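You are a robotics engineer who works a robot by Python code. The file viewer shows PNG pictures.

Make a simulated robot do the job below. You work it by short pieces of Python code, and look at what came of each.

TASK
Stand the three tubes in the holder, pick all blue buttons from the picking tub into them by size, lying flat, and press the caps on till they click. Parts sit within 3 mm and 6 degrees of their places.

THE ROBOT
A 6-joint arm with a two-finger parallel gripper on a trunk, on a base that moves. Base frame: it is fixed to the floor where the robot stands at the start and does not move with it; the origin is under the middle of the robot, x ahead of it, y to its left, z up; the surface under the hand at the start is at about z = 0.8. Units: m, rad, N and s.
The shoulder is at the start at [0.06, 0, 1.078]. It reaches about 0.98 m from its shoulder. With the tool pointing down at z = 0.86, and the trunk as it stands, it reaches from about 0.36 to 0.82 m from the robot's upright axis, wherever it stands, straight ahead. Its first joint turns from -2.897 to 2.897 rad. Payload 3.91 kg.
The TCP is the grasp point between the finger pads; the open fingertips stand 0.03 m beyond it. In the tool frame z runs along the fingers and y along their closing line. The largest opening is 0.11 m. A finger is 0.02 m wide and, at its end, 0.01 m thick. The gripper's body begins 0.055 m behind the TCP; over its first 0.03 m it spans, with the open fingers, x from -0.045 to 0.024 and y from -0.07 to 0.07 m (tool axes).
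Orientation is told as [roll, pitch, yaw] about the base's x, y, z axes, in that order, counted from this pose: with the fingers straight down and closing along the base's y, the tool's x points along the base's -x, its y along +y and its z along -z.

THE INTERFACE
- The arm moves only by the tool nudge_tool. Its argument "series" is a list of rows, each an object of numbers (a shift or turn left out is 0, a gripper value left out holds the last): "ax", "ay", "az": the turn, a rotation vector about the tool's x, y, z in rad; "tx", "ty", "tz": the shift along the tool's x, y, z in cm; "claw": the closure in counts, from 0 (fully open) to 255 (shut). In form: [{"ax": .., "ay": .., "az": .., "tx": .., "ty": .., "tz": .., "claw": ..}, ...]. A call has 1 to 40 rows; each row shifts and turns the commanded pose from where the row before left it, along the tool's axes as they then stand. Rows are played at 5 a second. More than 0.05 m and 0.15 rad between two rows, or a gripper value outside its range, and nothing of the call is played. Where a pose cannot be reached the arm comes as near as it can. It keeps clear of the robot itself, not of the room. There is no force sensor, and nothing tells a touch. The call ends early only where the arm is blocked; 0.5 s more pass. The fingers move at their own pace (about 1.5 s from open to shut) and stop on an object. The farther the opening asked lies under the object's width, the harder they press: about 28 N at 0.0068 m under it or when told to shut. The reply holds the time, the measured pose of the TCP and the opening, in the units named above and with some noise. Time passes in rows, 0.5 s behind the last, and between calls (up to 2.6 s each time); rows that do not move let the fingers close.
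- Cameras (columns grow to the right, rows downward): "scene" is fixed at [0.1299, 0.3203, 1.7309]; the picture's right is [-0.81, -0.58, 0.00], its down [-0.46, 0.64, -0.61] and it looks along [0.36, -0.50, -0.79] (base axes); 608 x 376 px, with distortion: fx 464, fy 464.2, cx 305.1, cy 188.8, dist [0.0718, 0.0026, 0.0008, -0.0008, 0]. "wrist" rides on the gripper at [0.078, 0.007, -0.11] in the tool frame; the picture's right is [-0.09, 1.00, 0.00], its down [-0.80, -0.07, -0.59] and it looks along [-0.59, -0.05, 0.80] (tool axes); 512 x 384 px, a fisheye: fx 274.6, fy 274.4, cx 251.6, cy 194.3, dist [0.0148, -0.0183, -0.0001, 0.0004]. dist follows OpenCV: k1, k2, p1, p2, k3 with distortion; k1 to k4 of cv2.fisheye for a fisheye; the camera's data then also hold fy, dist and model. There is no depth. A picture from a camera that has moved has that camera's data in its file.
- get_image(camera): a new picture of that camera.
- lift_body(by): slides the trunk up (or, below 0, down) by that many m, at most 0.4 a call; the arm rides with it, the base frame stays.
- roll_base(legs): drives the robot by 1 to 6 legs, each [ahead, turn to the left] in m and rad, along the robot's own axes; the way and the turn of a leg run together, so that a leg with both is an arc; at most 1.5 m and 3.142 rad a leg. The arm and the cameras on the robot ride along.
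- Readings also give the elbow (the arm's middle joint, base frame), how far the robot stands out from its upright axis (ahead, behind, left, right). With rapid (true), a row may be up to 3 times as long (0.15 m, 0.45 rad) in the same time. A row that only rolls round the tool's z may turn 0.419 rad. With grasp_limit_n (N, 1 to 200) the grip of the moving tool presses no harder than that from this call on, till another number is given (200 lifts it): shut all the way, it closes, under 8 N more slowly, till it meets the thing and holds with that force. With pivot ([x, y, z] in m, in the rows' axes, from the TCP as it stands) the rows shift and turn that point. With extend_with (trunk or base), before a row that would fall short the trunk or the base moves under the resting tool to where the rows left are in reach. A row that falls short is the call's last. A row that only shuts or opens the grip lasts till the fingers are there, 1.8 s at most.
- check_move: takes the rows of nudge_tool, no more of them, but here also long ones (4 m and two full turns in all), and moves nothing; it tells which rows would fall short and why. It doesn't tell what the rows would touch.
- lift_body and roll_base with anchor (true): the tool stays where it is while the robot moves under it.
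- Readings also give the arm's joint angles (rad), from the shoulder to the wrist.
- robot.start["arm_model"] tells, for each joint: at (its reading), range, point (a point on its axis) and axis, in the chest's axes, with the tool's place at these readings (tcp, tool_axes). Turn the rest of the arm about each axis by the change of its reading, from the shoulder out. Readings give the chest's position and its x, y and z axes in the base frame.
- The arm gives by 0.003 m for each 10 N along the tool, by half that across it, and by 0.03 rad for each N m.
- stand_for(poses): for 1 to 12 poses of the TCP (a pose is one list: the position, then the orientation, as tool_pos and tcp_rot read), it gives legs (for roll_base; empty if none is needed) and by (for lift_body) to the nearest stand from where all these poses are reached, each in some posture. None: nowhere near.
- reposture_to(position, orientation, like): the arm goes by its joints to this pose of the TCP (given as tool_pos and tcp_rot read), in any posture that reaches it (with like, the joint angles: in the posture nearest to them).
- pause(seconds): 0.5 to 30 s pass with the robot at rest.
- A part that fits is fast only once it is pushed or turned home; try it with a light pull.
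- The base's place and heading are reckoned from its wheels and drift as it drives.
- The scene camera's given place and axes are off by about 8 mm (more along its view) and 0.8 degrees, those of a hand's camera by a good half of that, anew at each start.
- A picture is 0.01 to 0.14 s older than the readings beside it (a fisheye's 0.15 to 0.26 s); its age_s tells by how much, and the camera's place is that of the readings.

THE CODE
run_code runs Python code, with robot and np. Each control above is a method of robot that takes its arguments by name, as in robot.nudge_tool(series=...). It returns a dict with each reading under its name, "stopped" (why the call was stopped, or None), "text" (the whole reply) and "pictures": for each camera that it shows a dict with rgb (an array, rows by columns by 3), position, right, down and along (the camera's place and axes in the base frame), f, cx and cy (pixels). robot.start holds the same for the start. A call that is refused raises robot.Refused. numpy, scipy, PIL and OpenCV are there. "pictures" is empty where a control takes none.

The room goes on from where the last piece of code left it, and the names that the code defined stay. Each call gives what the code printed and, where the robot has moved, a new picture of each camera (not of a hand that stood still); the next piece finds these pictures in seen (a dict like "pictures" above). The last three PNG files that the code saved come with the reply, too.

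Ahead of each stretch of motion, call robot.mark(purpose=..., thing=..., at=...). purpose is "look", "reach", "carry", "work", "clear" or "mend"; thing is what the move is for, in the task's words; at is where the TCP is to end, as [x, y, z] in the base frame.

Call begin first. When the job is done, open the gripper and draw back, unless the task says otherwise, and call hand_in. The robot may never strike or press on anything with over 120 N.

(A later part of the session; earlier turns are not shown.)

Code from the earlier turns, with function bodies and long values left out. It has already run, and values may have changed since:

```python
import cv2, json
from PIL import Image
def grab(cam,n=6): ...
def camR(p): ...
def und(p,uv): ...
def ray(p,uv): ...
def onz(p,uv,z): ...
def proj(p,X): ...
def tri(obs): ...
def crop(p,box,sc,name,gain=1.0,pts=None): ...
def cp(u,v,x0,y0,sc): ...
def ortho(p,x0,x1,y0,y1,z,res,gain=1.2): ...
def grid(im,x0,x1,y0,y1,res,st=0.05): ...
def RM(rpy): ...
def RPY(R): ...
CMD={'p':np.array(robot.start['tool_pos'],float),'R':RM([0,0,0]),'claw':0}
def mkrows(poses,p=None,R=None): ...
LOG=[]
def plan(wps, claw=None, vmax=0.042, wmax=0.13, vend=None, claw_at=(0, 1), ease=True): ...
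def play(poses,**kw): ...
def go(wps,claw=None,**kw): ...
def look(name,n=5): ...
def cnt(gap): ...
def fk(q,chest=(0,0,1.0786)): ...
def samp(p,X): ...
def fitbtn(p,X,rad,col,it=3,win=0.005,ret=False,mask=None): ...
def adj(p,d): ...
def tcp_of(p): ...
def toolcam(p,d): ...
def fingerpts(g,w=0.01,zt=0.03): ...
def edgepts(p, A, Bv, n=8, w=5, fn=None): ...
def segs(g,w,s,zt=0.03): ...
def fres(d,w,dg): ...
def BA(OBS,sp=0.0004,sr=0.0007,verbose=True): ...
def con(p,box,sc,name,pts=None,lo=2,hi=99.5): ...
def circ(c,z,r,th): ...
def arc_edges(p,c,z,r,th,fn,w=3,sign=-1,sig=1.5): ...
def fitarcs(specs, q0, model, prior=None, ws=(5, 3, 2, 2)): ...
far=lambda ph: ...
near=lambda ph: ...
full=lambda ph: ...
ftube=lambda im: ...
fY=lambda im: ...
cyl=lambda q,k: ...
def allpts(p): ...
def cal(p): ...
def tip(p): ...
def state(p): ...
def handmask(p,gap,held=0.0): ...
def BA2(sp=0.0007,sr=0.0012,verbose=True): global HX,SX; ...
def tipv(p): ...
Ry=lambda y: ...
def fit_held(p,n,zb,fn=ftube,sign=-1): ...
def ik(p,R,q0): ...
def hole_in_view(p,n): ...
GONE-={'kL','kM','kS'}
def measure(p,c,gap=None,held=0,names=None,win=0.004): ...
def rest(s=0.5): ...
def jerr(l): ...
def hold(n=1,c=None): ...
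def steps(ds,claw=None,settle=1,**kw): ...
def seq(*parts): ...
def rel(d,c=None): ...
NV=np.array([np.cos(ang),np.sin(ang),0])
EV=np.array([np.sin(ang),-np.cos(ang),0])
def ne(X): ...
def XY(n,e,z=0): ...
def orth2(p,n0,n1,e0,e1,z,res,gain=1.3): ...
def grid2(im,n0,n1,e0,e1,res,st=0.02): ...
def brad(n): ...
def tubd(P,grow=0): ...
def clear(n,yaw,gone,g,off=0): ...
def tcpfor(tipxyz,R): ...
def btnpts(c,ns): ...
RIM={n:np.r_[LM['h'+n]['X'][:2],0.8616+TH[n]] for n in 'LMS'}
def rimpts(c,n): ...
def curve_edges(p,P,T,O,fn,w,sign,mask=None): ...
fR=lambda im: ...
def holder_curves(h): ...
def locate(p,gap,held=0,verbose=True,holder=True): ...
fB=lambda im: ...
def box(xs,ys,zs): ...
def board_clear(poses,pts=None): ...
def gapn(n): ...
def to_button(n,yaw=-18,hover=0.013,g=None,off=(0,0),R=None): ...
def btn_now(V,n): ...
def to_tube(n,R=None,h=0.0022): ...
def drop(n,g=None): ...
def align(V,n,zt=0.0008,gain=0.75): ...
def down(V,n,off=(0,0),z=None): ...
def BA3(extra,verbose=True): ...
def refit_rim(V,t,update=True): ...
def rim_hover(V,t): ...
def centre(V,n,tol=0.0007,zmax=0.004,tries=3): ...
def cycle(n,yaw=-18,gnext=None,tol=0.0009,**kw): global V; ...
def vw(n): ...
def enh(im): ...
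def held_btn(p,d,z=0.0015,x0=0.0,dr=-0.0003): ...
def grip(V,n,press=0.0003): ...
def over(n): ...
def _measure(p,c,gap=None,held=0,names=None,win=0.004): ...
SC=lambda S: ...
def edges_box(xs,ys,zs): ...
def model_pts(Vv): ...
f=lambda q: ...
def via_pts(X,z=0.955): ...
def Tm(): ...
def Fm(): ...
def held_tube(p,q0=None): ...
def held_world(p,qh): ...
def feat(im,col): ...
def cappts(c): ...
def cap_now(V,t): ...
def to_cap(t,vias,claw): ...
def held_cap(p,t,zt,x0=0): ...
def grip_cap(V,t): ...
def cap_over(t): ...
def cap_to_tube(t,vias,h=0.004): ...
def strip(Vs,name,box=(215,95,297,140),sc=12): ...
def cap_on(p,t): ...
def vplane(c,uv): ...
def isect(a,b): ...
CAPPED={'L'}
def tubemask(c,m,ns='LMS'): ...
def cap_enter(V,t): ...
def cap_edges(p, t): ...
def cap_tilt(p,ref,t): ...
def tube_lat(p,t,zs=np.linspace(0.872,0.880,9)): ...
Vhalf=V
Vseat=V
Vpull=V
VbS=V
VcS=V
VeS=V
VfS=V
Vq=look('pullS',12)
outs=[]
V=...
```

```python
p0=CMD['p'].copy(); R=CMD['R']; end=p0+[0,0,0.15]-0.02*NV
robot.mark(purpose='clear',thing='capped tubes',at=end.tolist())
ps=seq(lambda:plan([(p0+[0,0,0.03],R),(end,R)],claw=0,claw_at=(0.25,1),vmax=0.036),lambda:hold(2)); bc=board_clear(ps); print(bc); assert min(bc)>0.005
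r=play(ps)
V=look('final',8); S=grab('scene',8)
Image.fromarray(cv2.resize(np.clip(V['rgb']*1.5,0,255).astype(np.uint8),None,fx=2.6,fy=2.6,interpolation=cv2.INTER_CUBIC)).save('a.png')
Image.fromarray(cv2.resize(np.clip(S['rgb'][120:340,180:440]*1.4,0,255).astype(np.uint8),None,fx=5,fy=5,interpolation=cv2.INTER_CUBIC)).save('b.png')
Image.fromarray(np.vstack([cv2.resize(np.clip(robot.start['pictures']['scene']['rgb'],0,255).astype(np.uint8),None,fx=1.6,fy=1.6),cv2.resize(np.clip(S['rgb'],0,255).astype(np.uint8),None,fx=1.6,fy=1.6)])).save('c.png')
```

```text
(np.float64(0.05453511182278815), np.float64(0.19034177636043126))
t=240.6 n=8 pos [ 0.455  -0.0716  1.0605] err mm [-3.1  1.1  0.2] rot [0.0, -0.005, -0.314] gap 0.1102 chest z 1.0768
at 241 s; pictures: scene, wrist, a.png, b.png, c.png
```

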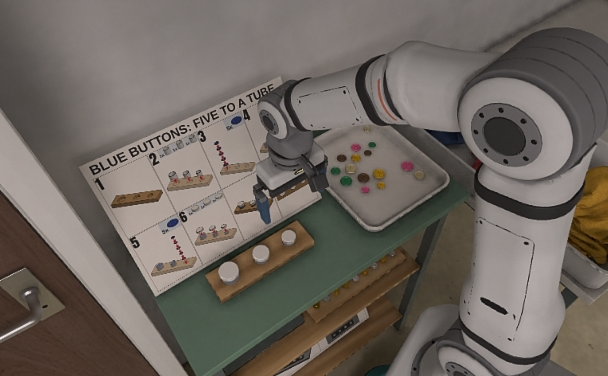

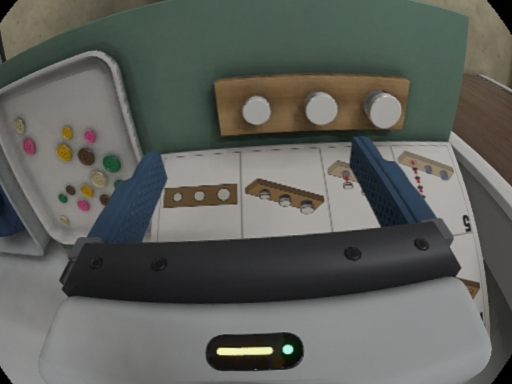

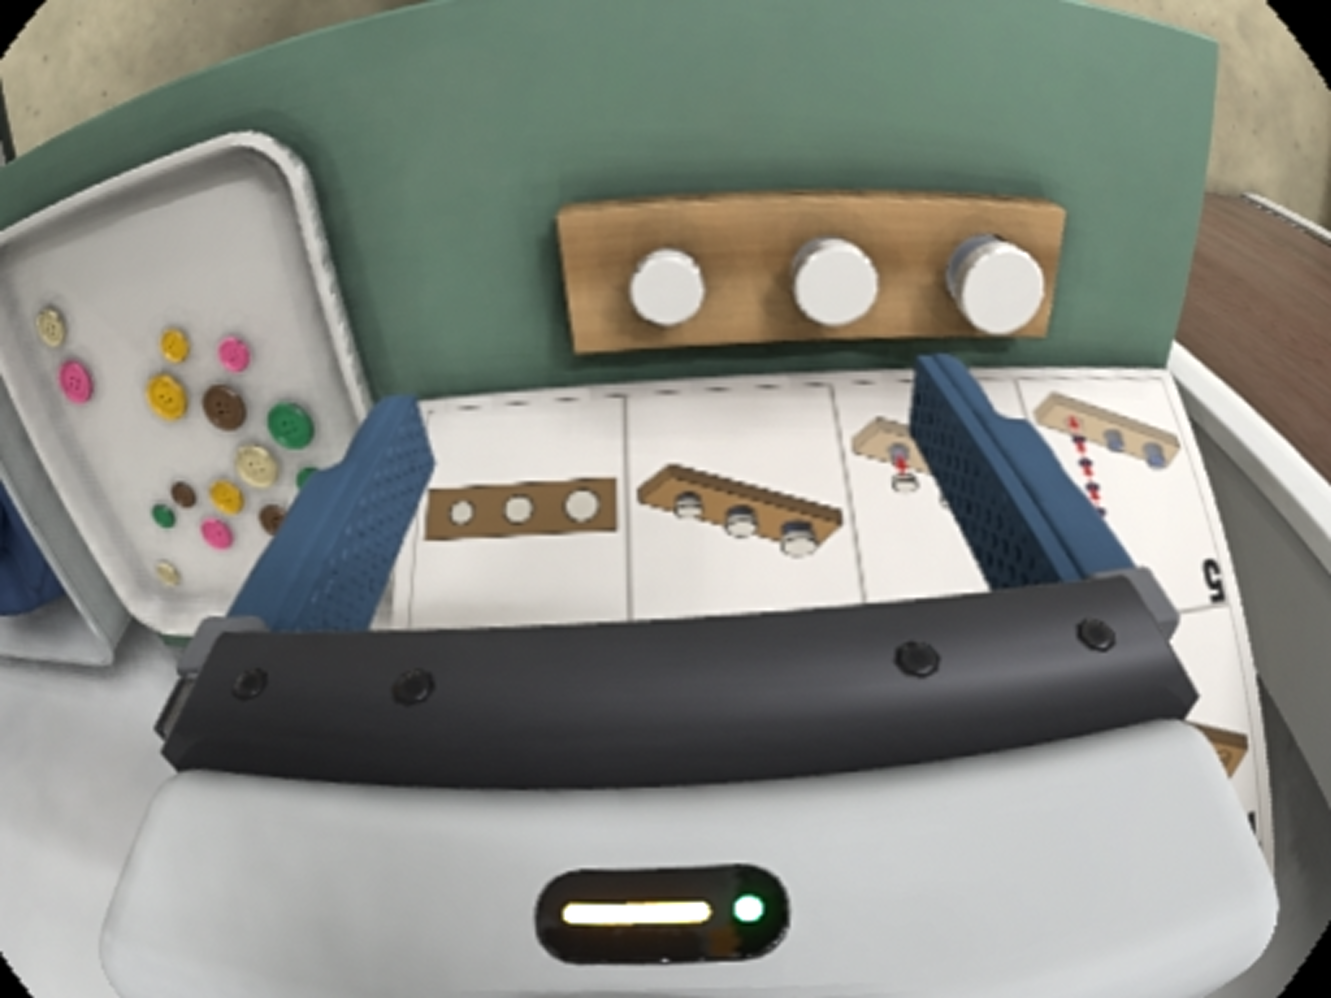

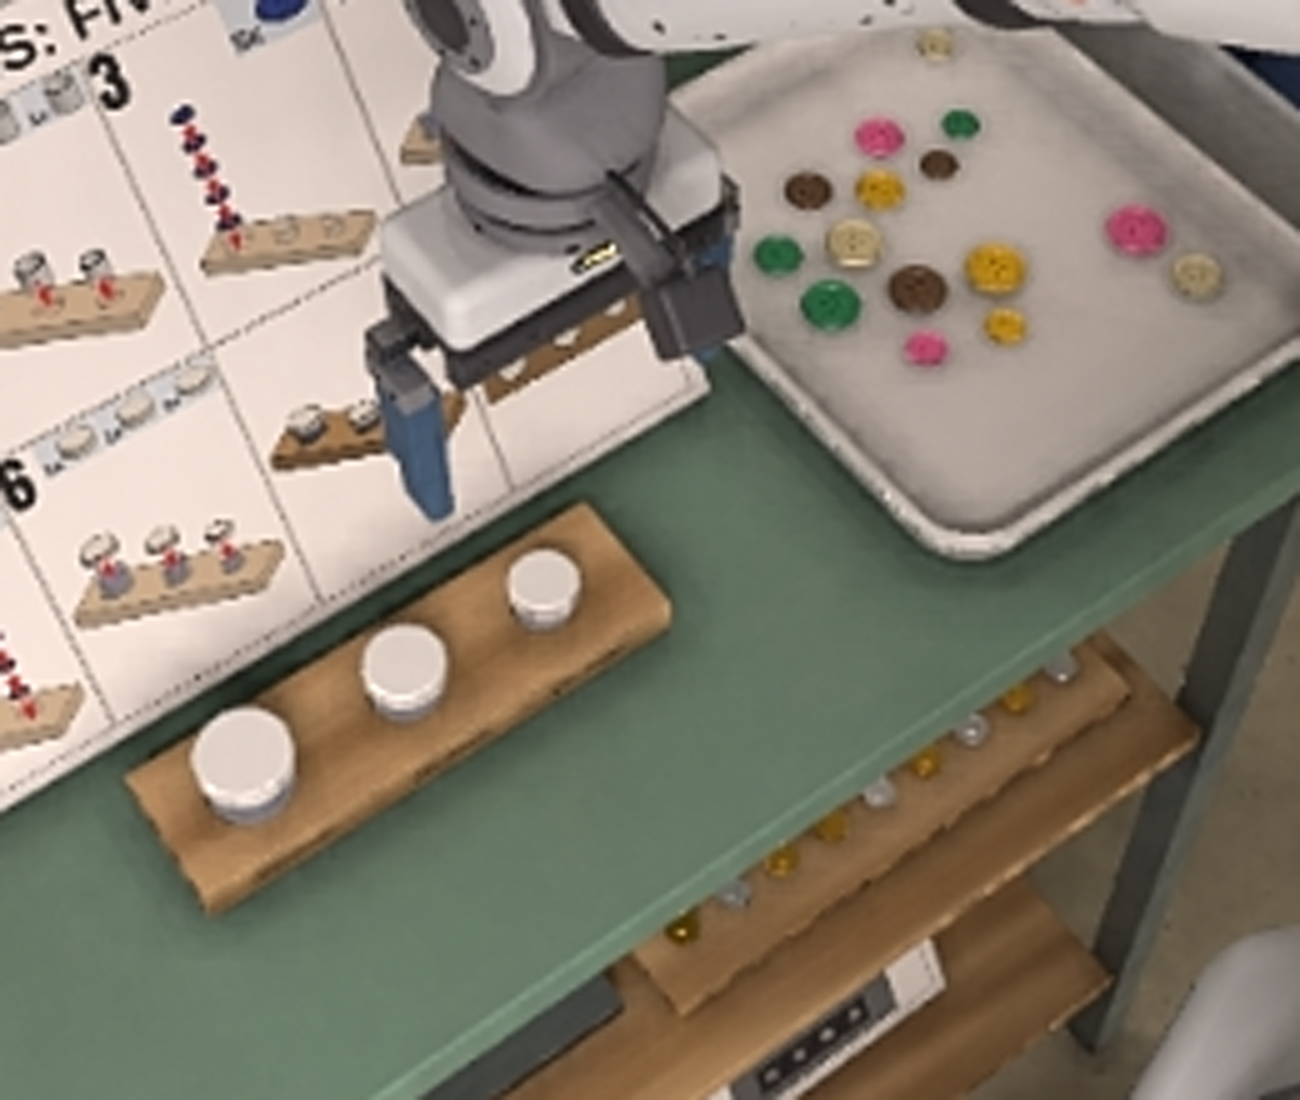

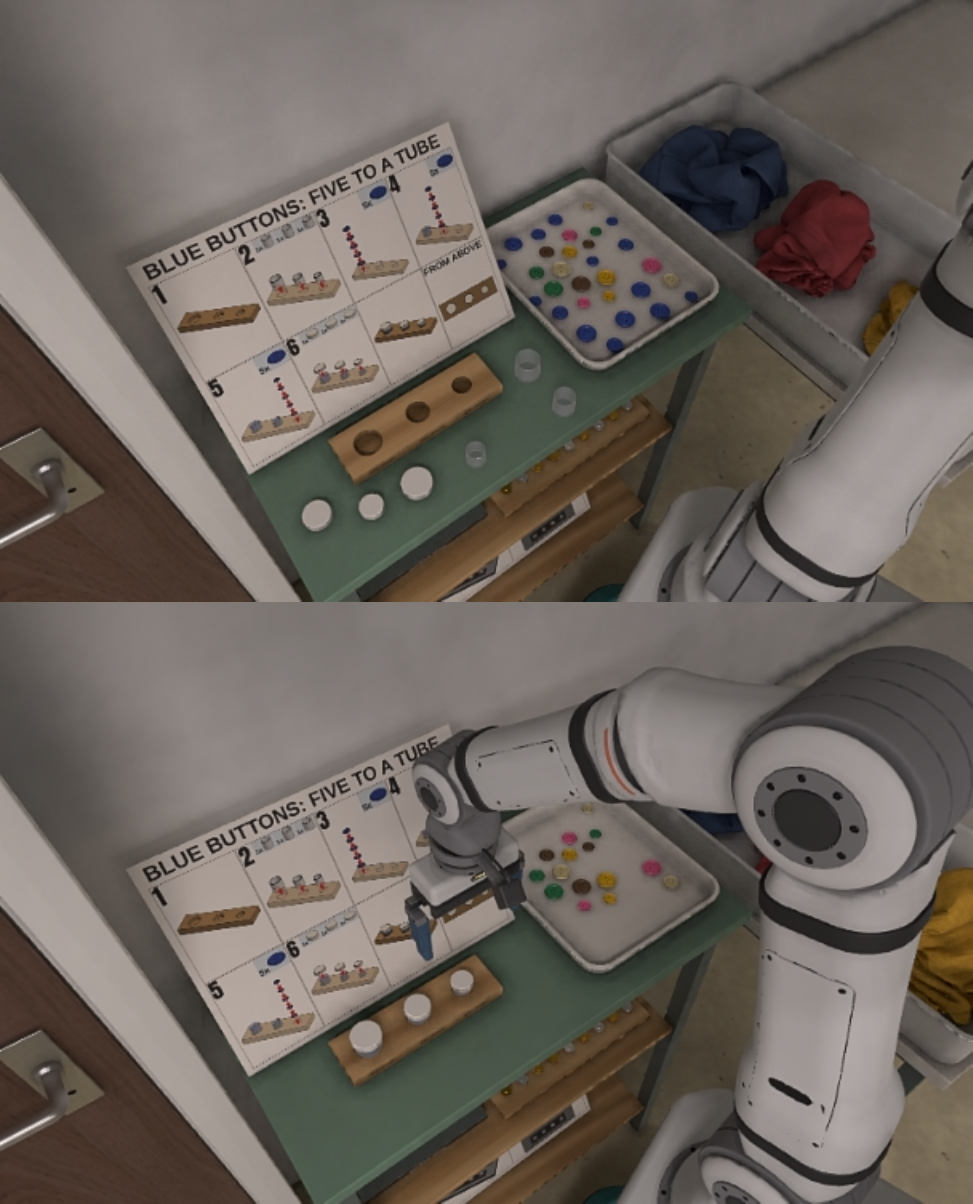

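Request:
hand_in()

```text
Handed in.
```

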